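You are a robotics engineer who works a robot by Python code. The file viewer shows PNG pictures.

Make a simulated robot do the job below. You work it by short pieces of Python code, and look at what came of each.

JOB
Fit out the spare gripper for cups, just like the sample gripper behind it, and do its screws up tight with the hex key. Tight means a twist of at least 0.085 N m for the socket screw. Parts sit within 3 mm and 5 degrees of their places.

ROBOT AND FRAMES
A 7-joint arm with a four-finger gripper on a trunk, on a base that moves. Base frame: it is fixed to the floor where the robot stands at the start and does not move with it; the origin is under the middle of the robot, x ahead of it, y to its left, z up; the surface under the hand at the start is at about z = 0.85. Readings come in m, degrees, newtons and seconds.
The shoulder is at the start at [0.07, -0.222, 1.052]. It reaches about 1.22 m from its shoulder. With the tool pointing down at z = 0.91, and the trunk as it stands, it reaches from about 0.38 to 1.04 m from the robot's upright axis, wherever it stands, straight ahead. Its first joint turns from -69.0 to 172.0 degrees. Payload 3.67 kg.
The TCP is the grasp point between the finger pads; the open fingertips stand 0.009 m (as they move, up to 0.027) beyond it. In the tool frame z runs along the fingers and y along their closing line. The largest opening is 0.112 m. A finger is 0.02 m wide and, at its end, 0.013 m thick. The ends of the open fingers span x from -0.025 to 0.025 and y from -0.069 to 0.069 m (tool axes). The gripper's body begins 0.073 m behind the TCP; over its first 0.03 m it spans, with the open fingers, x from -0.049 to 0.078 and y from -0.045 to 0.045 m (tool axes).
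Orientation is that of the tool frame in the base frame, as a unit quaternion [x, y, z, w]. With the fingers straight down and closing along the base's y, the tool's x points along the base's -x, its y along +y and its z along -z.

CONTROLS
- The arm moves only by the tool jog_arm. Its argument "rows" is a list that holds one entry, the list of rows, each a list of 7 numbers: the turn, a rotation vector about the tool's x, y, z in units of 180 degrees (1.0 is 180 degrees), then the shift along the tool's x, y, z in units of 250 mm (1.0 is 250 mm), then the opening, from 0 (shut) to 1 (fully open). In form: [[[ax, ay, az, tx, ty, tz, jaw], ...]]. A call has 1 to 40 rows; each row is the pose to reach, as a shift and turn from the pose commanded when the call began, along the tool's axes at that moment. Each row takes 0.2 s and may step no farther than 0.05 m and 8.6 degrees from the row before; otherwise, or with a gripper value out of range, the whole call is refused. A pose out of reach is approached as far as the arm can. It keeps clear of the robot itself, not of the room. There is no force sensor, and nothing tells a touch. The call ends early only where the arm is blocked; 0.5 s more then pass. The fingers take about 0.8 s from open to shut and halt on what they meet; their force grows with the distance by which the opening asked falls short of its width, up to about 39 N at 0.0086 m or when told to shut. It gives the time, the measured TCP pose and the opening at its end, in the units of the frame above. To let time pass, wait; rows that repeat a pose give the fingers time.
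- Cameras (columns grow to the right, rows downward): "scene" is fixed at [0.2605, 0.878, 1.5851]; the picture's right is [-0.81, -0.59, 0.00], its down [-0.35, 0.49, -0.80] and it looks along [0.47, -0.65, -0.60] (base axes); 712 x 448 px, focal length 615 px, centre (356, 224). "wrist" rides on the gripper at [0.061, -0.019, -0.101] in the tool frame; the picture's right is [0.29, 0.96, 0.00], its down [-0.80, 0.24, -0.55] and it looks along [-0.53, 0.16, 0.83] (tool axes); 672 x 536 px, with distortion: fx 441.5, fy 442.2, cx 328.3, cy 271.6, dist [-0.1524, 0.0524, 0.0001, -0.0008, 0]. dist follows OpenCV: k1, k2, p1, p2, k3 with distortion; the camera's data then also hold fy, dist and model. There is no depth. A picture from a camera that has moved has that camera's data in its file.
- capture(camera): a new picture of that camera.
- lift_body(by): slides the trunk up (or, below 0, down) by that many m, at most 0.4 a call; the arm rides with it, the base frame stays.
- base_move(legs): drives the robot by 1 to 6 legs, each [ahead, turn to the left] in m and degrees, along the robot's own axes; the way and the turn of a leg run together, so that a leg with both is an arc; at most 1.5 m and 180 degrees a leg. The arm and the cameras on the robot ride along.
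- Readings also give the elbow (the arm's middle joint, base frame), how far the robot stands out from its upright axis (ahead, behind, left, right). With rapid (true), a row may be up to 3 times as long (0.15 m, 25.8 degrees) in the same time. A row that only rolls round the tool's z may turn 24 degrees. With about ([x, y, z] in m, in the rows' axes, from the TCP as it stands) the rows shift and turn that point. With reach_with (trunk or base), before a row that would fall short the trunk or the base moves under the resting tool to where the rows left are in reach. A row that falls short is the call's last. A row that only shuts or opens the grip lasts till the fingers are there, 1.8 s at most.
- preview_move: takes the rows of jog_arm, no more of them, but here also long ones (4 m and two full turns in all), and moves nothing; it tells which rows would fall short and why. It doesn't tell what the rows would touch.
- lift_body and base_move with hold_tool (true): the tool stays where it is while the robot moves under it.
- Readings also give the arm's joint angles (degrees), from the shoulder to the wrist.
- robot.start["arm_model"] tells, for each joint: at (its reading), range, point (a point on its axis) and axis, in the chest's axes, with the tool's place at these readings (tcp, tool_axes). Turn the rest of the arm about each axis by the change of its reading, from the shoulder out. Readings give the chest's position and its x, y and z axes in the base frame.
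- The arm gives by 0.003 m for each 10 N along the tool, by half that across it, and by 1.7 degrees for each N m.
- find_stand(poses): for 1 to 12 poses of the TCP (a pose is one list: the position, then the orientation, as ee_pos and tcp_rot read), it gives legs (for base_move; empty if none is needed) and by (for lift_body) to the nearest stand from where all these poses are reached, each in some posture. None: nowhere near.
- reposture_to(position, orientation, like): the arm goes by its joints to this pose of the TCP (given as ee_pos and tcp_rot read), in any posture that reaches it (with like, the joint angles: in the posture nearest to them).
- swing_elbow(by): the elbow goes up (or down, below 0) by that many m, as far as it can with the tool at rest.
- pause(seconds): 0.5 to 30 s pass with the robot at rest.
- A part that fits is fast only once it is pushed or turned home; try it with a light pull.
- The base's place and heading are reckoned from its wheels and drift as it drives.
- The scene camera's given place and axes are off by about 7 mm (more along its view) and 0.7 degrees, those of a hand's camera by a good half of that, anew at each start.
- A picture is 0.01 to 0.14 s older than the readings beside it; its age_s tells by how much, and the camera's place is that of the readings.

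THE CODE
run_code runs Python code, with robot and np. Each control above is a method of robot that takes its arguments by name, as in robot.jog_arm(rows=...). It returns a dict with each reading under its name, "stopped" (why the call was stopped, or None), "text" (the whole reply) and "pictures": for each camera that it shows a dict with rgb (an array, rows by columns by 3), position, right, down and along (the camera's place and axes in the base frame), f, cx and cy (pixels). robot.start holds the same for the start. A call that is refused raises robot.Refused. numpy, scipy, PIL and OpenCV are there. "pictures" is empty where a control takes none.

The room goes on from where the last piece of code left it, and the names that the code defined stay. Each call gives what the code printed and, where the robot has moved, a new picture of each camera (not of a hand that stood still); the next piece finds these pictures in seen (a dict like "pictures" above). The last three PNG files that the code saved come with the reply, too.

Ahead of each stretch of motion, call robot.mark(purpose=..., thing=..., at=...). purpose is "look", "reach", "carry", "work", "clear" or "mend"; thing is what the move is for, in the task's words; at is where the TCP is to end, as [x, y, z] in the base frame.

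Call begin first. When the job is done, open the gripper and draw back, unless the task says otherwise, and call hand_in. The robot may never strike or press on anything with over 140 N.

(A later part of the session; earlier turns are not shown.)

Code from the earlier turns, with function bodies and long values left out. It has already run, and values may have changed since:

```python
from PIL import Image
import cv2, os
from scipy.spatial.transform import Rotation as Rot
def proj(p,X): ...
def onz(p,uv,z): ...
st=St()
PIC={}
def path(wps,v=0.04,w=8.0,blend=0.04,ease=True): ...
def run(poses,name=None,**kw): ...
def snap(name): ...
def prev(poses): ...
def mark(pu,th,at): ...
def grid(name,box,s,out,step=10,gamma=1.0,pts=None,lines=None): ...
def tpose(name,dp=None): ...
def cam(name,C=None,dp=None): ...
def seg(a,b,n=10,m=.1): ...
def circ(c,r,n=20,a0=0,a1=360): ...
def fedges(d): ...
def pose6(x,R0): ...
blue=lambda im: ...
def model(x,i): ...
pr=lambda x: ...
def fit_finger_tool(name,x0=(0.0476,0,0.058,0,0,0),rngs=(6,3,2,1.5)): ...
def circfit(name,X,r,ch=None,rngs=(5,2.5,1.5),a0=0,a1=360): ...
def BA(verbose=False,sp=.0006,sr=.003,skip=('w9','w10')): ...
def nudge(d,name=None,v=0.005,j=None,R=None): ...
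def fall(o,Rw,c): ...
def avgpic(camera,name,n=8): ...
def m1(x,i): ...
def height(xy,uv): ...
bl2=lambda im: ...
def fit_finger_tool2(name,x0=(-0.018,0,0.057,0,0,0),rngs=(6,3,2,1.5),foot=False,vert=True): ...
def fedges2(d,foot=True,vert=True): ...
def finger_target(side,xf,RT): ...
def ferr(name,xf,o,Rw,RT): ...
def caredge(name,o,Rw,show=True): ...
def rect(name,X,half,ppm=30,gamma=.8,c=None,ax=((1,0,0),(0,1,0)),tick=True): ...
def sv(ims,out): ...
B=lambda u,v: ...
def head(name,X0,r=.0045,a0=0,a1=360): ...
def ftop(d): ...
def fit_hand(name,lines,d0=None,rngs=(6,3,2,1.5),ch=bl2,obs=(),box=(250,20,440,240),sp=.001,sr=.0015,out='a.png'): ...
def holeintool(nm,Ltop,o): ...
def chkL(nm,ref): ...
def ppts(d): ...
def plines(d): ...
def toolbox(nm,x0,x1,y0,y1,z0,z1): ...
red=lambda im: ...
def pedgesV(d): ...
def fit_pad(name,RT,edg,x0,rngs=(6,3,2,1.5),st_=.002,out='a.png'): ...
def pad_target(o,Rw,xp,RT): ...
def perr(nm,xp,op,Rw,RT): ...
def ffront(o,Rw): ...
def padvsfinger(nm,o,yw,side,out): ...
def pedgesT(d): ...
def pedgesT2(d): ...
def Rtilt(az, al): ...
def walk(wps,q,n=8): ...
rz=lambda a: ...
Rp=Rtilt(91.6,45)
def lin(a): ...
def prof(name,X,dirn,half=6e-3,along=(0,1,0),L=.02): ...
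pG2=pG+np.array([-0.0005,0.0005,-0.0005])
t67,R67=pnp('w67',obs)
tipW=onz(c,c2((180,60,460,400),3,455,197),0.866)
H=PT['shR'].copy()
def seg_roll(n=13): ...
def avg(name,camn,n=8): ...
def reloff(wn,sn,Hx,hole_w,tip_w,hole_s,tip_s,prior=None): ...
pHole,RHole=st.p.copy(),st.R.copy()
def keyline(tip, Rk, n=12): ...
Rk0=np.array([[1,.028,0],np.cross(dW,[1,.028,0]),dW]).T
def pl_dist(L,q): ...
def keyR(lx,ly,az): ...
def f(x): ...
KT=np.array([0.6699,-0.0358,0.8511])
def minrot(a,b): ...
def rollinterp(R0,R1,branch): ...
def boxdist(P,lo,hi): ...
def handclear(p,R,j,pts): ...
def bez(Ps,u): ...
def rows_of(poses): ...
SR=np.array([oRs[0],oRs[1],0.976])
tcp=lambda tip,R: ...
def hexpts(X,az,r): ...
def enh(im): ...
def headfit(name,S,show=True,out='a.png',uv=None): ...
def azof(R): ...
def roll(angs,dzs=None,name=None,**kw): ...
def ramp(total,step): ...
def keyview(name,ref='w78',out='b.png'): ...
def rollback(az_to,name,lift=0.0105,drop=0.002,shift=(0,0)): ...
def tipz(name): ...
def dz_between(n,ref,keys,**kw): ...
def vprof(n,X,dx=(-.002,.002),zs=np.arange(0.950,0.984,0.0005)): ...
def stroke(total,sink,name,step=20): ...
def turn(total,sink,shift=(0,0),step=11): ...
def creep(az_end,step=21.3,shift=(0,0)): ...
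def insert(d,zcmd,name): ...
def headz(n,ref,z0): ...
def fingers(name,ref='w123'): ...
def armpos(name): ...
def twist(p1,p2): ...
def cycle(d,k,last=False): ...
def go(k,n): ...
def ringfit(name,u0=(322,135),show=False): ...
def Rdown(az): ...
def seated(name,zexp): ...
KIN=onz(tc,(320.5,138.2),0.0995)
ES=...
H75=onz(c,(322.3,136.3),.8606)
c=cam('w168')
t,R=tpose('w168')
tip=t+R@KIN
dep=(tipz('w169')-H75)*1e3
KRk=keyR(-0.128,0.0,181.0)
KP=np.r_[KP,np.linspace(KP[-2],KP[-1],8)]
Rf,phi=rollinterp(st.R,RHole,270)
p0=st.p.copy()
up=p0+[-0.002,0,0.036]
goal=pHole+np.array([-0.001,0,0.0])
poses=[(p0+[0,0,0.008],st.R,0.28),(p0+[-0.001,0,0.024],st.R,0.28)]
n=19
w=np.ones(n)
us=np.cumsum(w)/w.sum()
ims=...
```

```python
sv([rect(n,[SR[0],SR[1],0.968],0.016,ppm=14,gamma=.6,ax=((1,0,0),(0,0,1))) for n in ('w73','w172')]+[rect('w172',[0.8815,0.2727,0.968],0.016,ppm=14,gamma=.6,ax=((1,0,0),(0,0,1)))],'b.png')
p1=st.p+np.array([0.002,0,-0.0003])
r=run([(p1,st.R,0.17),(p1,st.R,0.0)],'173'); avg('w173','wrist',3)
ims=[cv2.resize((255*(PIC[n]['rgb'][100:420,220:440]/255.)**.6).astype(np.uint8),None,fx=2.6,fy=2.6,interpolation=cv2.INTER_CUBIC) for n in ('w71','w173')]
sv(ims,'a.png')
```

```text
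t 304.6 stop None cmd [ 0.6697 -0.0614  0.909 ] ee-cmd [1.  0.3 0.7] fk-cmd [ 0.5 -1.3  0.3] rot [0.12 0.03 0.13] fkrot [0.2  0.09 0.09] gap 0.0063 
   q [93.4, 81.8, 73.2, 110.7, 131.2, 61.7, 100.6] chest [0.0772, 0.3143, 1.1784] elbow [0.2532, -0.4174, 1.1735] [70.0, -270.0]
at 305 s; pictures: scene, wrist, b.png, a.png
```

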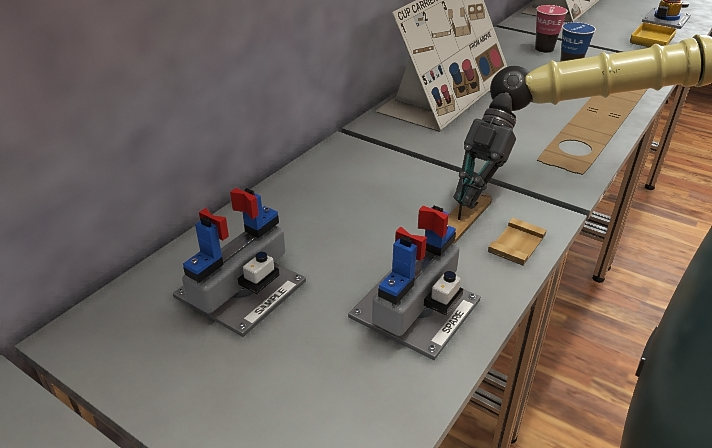

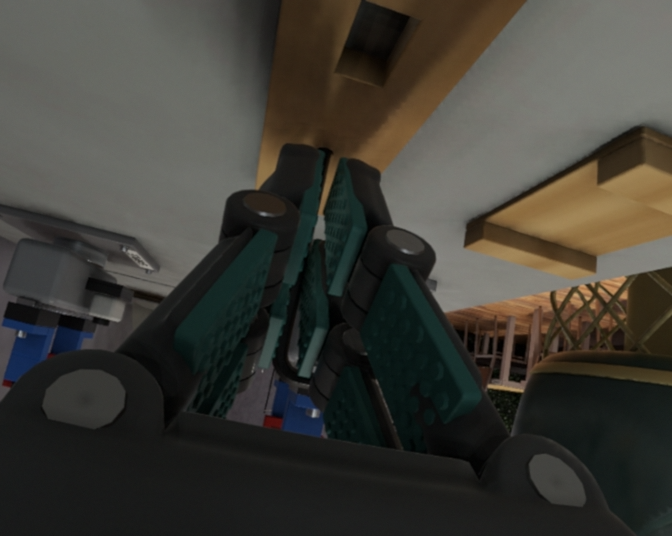

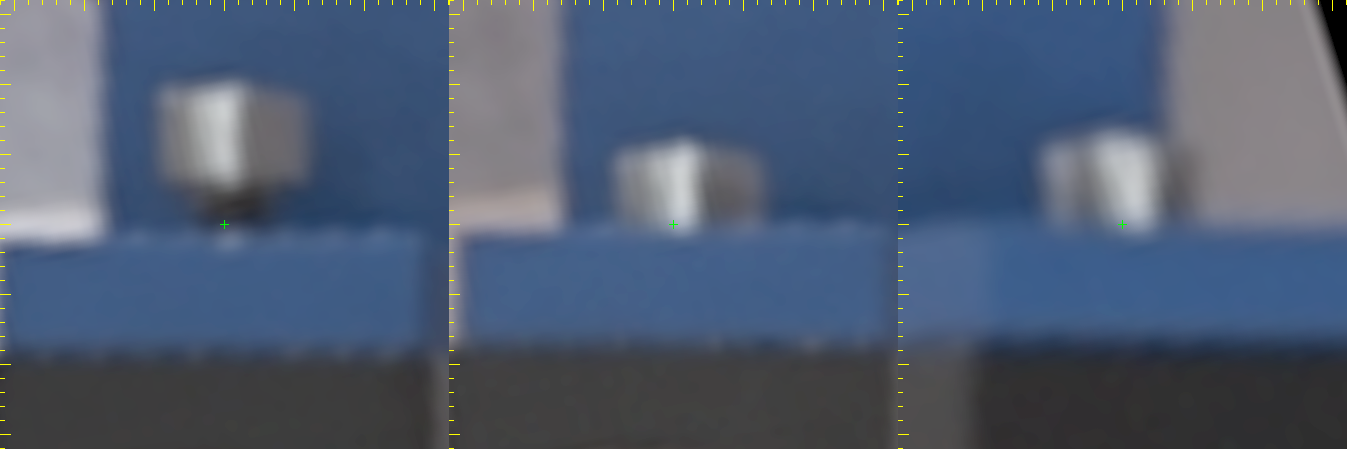

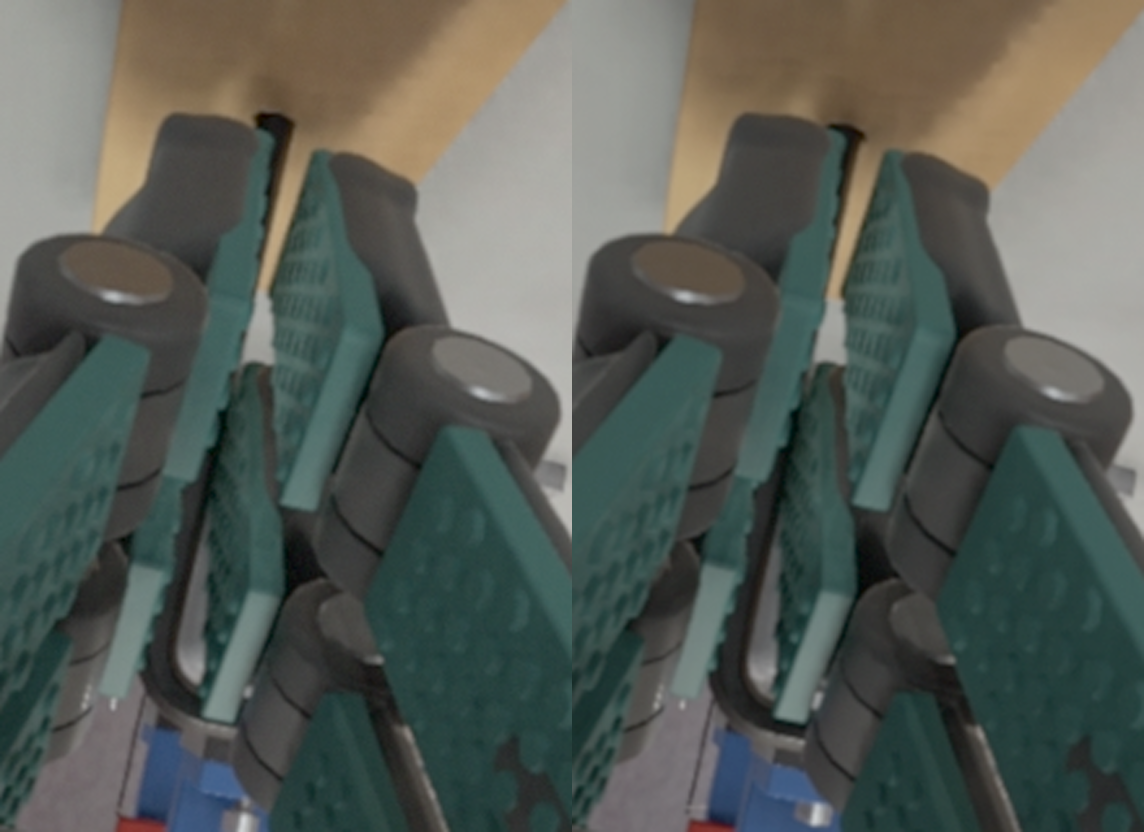

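```python
mark('carry','hex key',pG2)
p0=st.p.copy(); R0=st.R.copy(); a=p0+[0,0,0.030]; b=pG2+[0,0.001,0.032]
poses=[(p0+[0,0,z],R0,0.0) for z in (0.004,0.011,0.020,0.030)]
n=13; w=np.ones(n); w[0]=w[-1]=.5
for s_ in np.cumsum(w)/w.sum():
    p=a+(b-a)*s_; p[2]+=0.024*np.sin(np.pi*s_); poses.append((p,R0@rz(-180*s_),0.0))
poses+=[(pG2+[0,0.001,z],Rp,0.0) for z in (0.019,0.010,0.007)]
print(np.degrees(Rot.from_matrix(poses[-4][1].T@Rp).magnitude()))
prev(poses)
r=run(poses,'174',rapid=True); avg('w174','wrist',3); avg('s174','scene',6)
c=cam('w67'); ER=['restA','restB','shR','nailL',onz(c,(606,218.5),.8606),onz(c,(444,186),.8635)]
dz_between('w174','w67',ER,half=8); t,R=tpose('w174'); print((t-t67)*1e3)
Kt=(keyline(tipW,Rk0)-t67)@R67
grid('w174',(220,80,440,420),2.8,'a.png',step=20,gamma=.6,lines=[proj(cam('w174'),t+Kt@R.T)])
grid('s174',(480,205,555,275),12,'b.png',step=10,gamma=.7,lines=[proj(cam('s174'),t+Kt@R.T)])
```

```text
1.3380469622457353e-14
every row is in reach
t 308.9 stop None cmd [ 0.5348 -0.0557  0.8991] ee-cmd [-0.6 -1.9  0.2] fk-cmd [ 0.7 -1.8  1.7] rot [0.19 0.32 0.07] fkrot [0.16 0.26 0.01] gap 0.0063 
   q [96.9, 95.8, 67.4, 126.1, 125.0, 60.6, -77.1] chest [0.0772, 0.3138, 1.1816] elbow [0.1293, -0.4266, 1.1631] [250.0, -90.0]
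w174 vs w67 n 5 rms 0.08 tip move [-0.21  0.61  7.59]
[-0.6194  0.4732  7.4522]
at 309 s; pictures: scene, wrist, a.png, b.png
```

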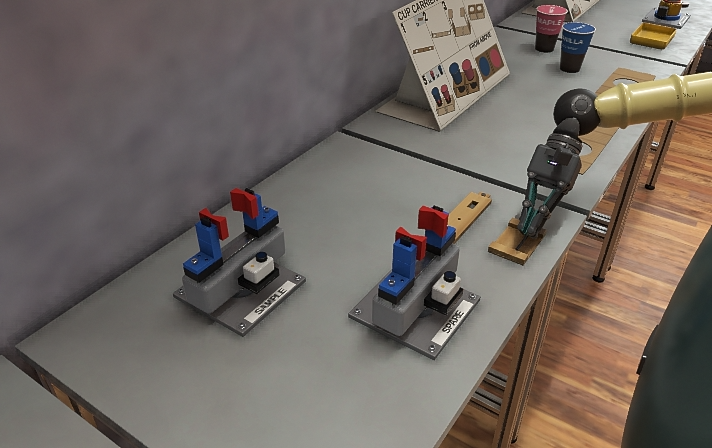

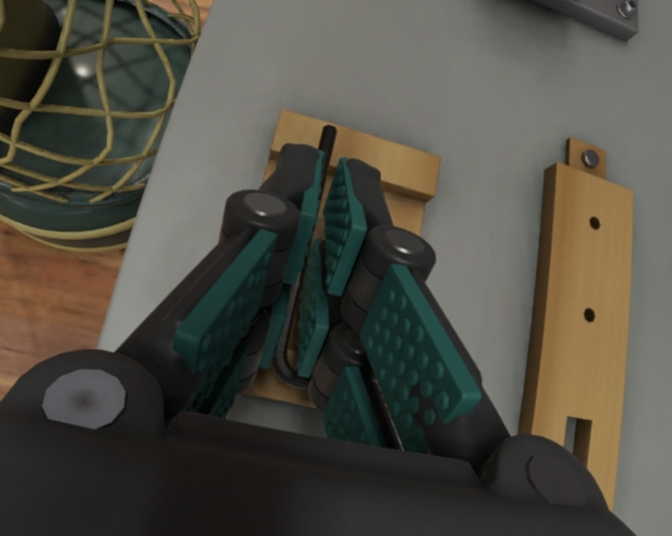

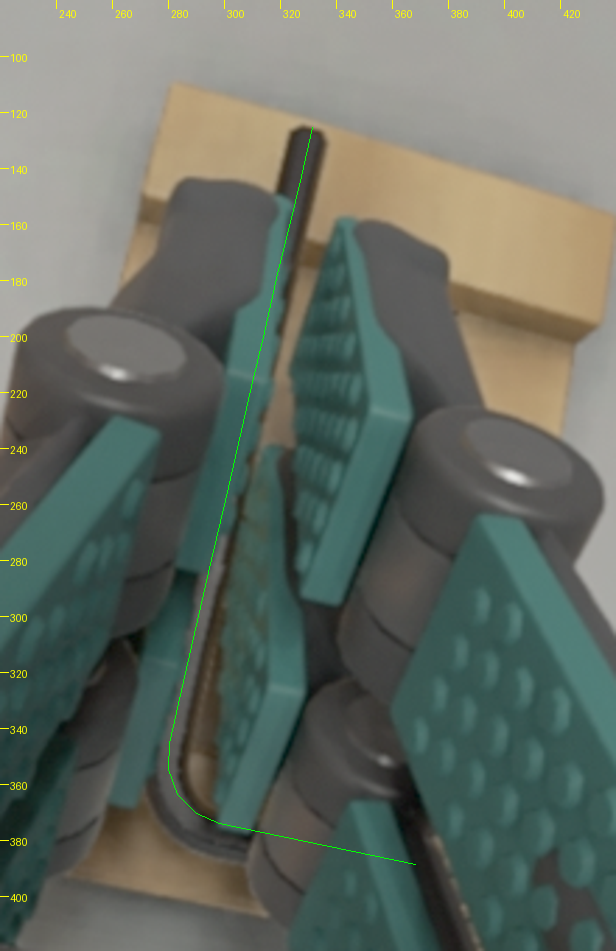

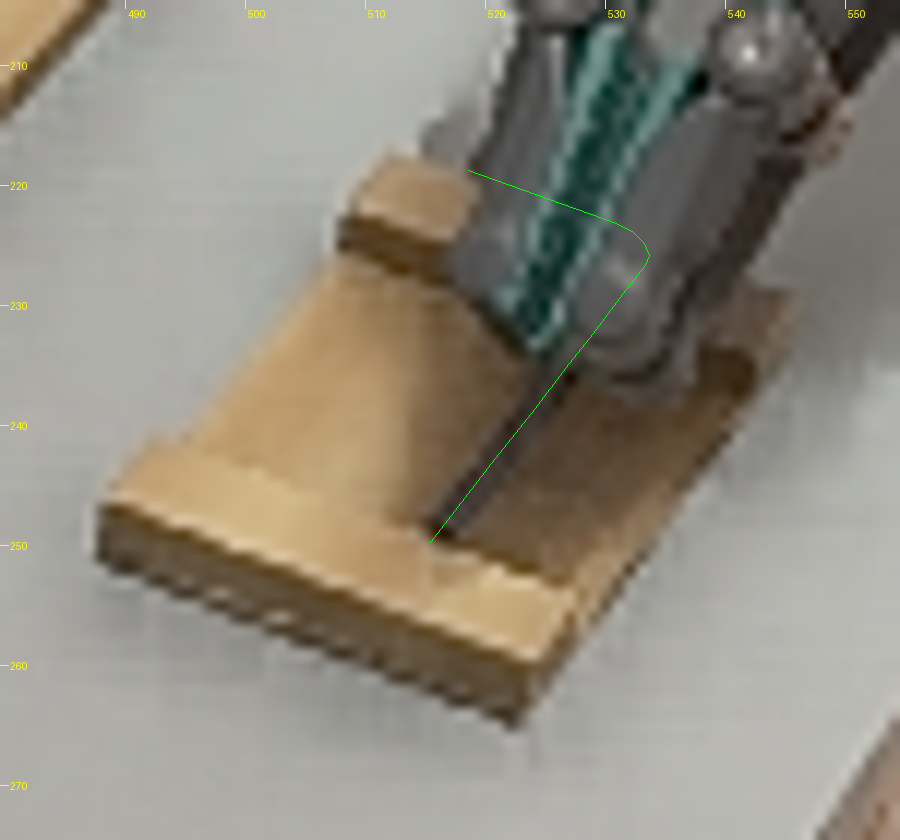

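```python
p1=st.p+np.array([0.0005,0.0012,-0.0072])
poses=path([(p1,Rp,0.0)],v=0.003,ease=False)
r=run(poses)
mark('clear','hex key',p1+[0,-0.05,0.17])
r=run([(p1,Rp,0.27)],'175'); avg('w175','wrist',3)
dz_between('w175','w67',ER,half=8)
grid('w175',(220,80,440,420),2.8,'a.png',step=20,gamma=.6,lines=[proj(cam('w175'),keyline(tipW,Rk0))])
```

```text
t 309.9 stop None cmd [ 0.5353 -0.0545  0.8919] ee-cmd [ 1.4 -0.7  1.6] fk-cmd [ 1.8 -1.7  1.6] rot [0.22 0.14 0.09] fkrot [0.14 0.19 0.01] gap 0.0063 
   q [96.6, 95.3, 66.7, 125.8, 124.8, 59.7, -77.6] chest [0.077, 0.3138, 1.1816] elbow [0.1333, -0.4239, 1.1666] [250.0, -90.0]
t 310.5 stop None cmd [ 0.5353 -0.0545  0.8919] ee-cmd [ 1.  -0.6  1.2] fk-cmd [ 1.4 -1.5  1.1] rot [ 0.3   0.12 -0.09] fkrot [0.23 0.28 0.06] gap 0.0301 
   q [96.6, 95.3, 66.6, 125.8, 124.9, 59.7, -77.7] chest [0.0772, 0.3138, 1.1816] elbow [0.1333, -0.4239, 1.1666] [250.0, -90.0]
w175 vs w67 n 5 rms 0.14 tip move [0.72 2.48 0.11]
at 310 s; pictures: scene, wrist, a.png
```

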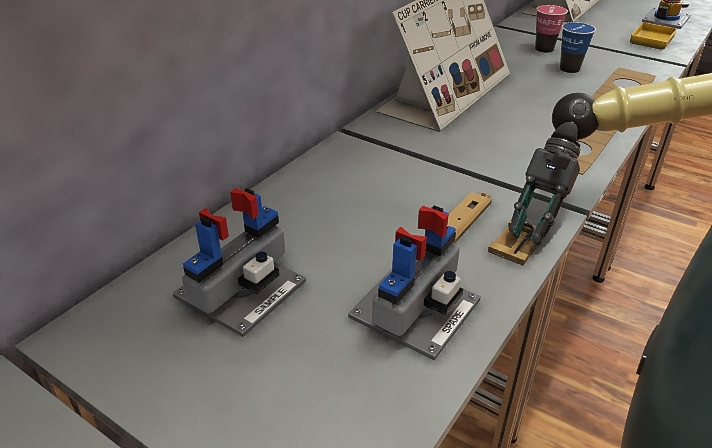

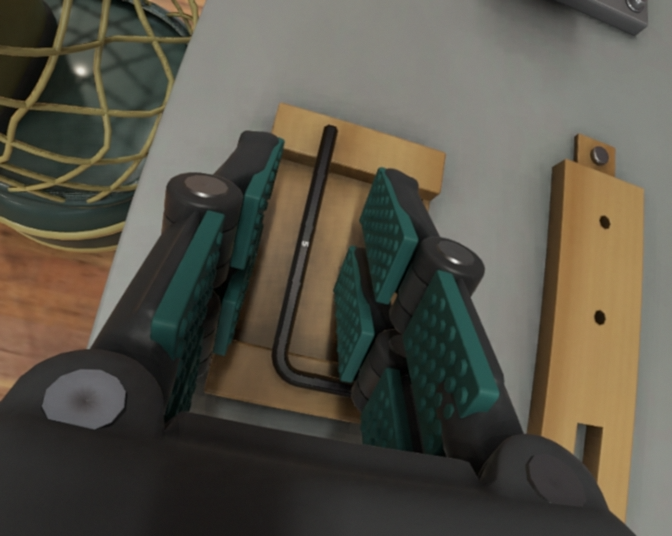

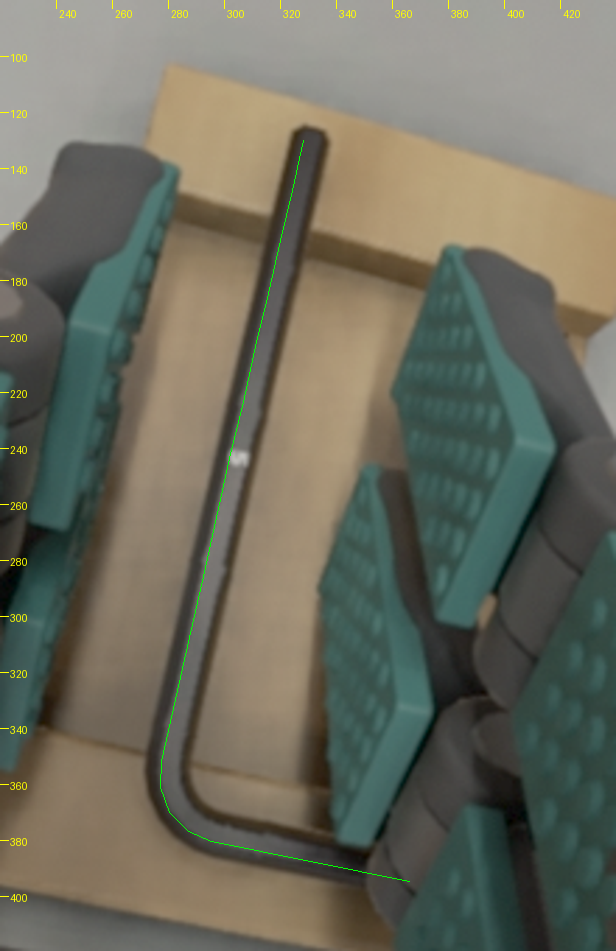

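```python
p1=st.p.copy()
poses=path([(p1+[0,-0.008,0.04],Rp,0.3),(p1+[0,-0.05,0.17],Rp,1.0)],v=0.03,blend=0.02)
prev(poses)
r=run(poses,'176'); avg('s176','scene',10); avg('w176','wrist',4)
I=PIC['s176']['rgb']
A=cv2.resize(I[175:345,165:315],None,fx=5,fy=5,interpolation=cv2.INTER_CUBIC); B=cv2.resize(I[193:363,340:490],None,fx=5,fy=5,interpolation=cv2.INTER_CUBIC)
sv([A,B],'a.png')
D=np.abs(I.astype(float)-PIC['s0']['rgb']).max(-1); Image.fromarray(np.concatenate([PIC['s0']['rgb'],np.repeat(np.clip(D*3,0,255).astype(np.uint8)[...,None],3,-1)],1)).save('b.png')
```

```text
every row is in reach
t 312.3 stop None cmd [ 0.5353 -0.1045  1.0619] ee-cmd [ 1.3 -0.7  0.1] fk-cmd [ 1.3 -1.4  1.9] rot [-0.13 -0.17 -0.04] fkrot [-0.04 -0.13 -0.09] gap 0.1119 
   q [105.0, 99.7, 81.8, 123.9, 133.0, 79.1, -68.8] chest [0.0773, 0.3137, 1.1812] elbow [0.0967, -0.4224, 1.1615] [240.0, -100.0]
at 312 s; pictures: scene, wrist, a.png, b.png
```

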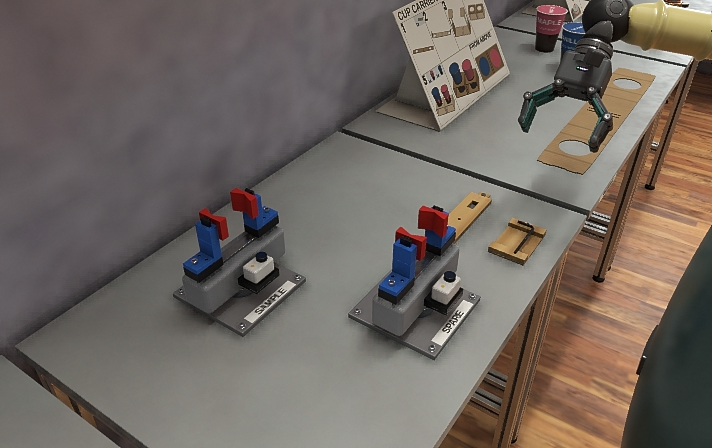

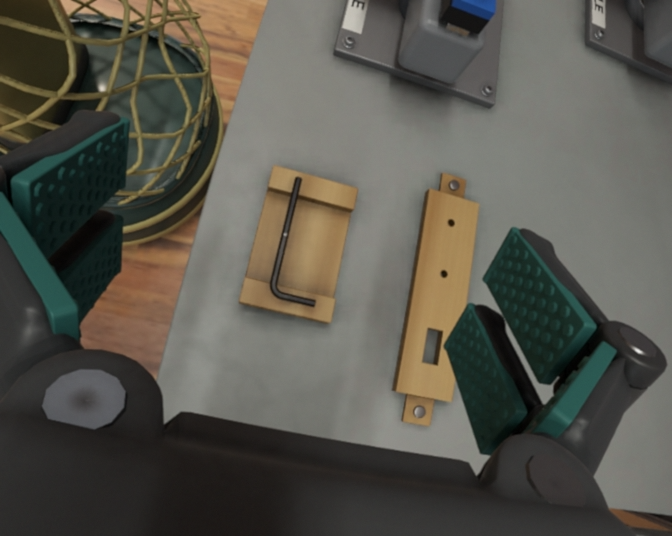

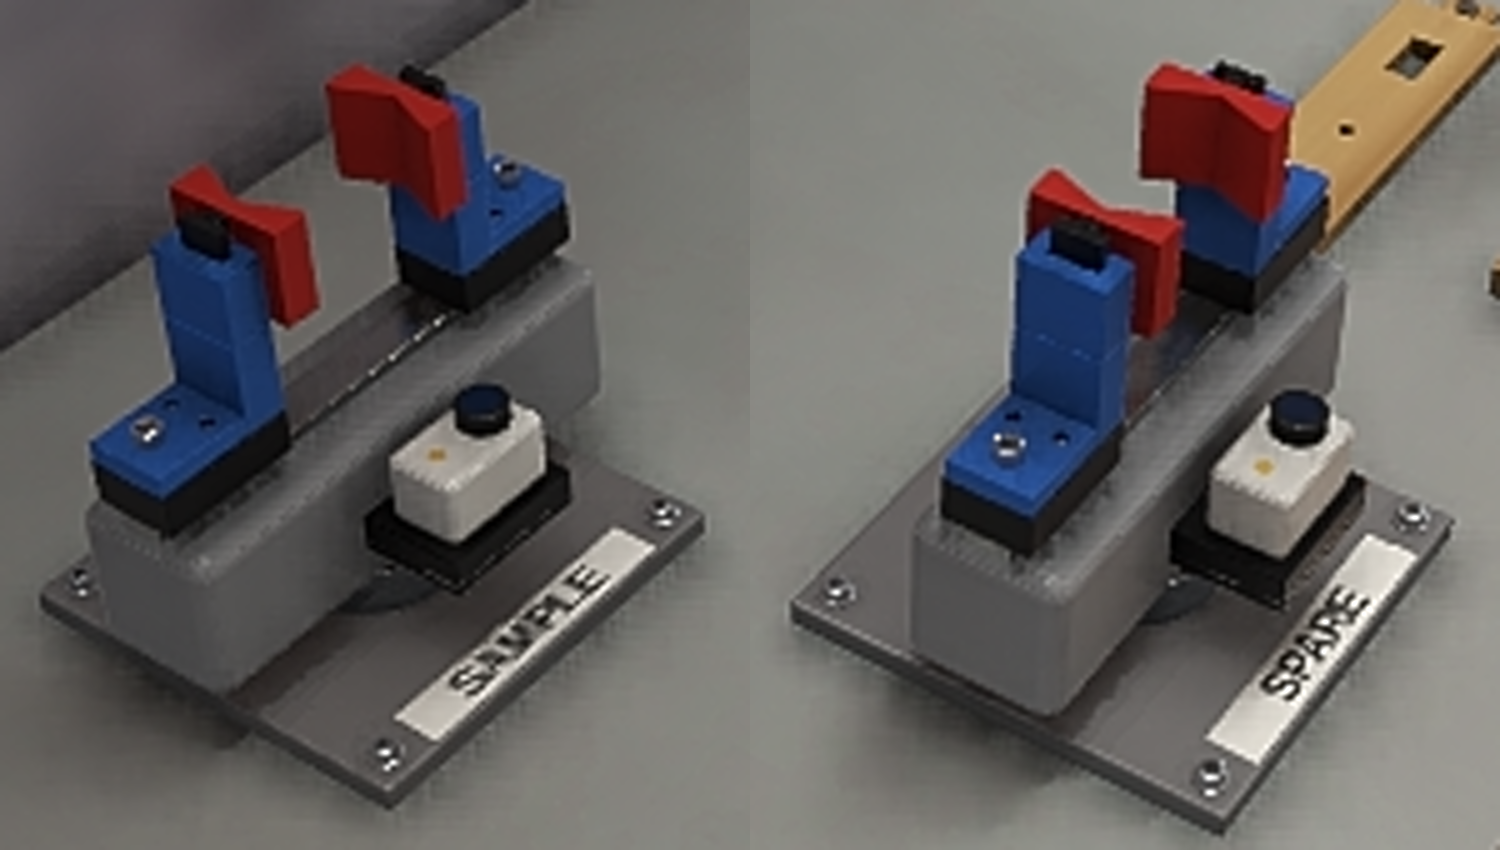

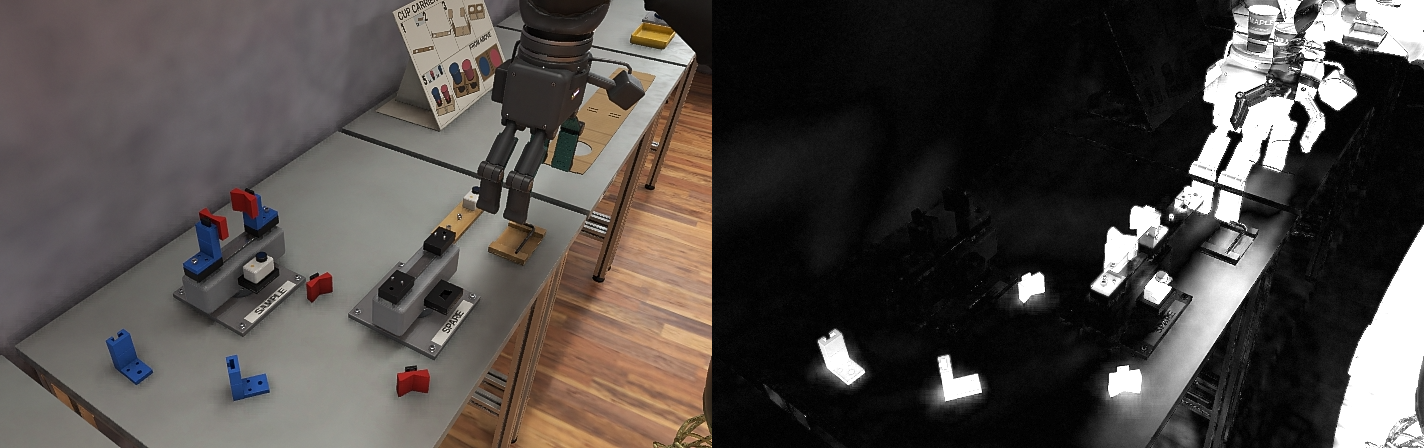

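Request:
hand_in()

```text
Handed in.
```

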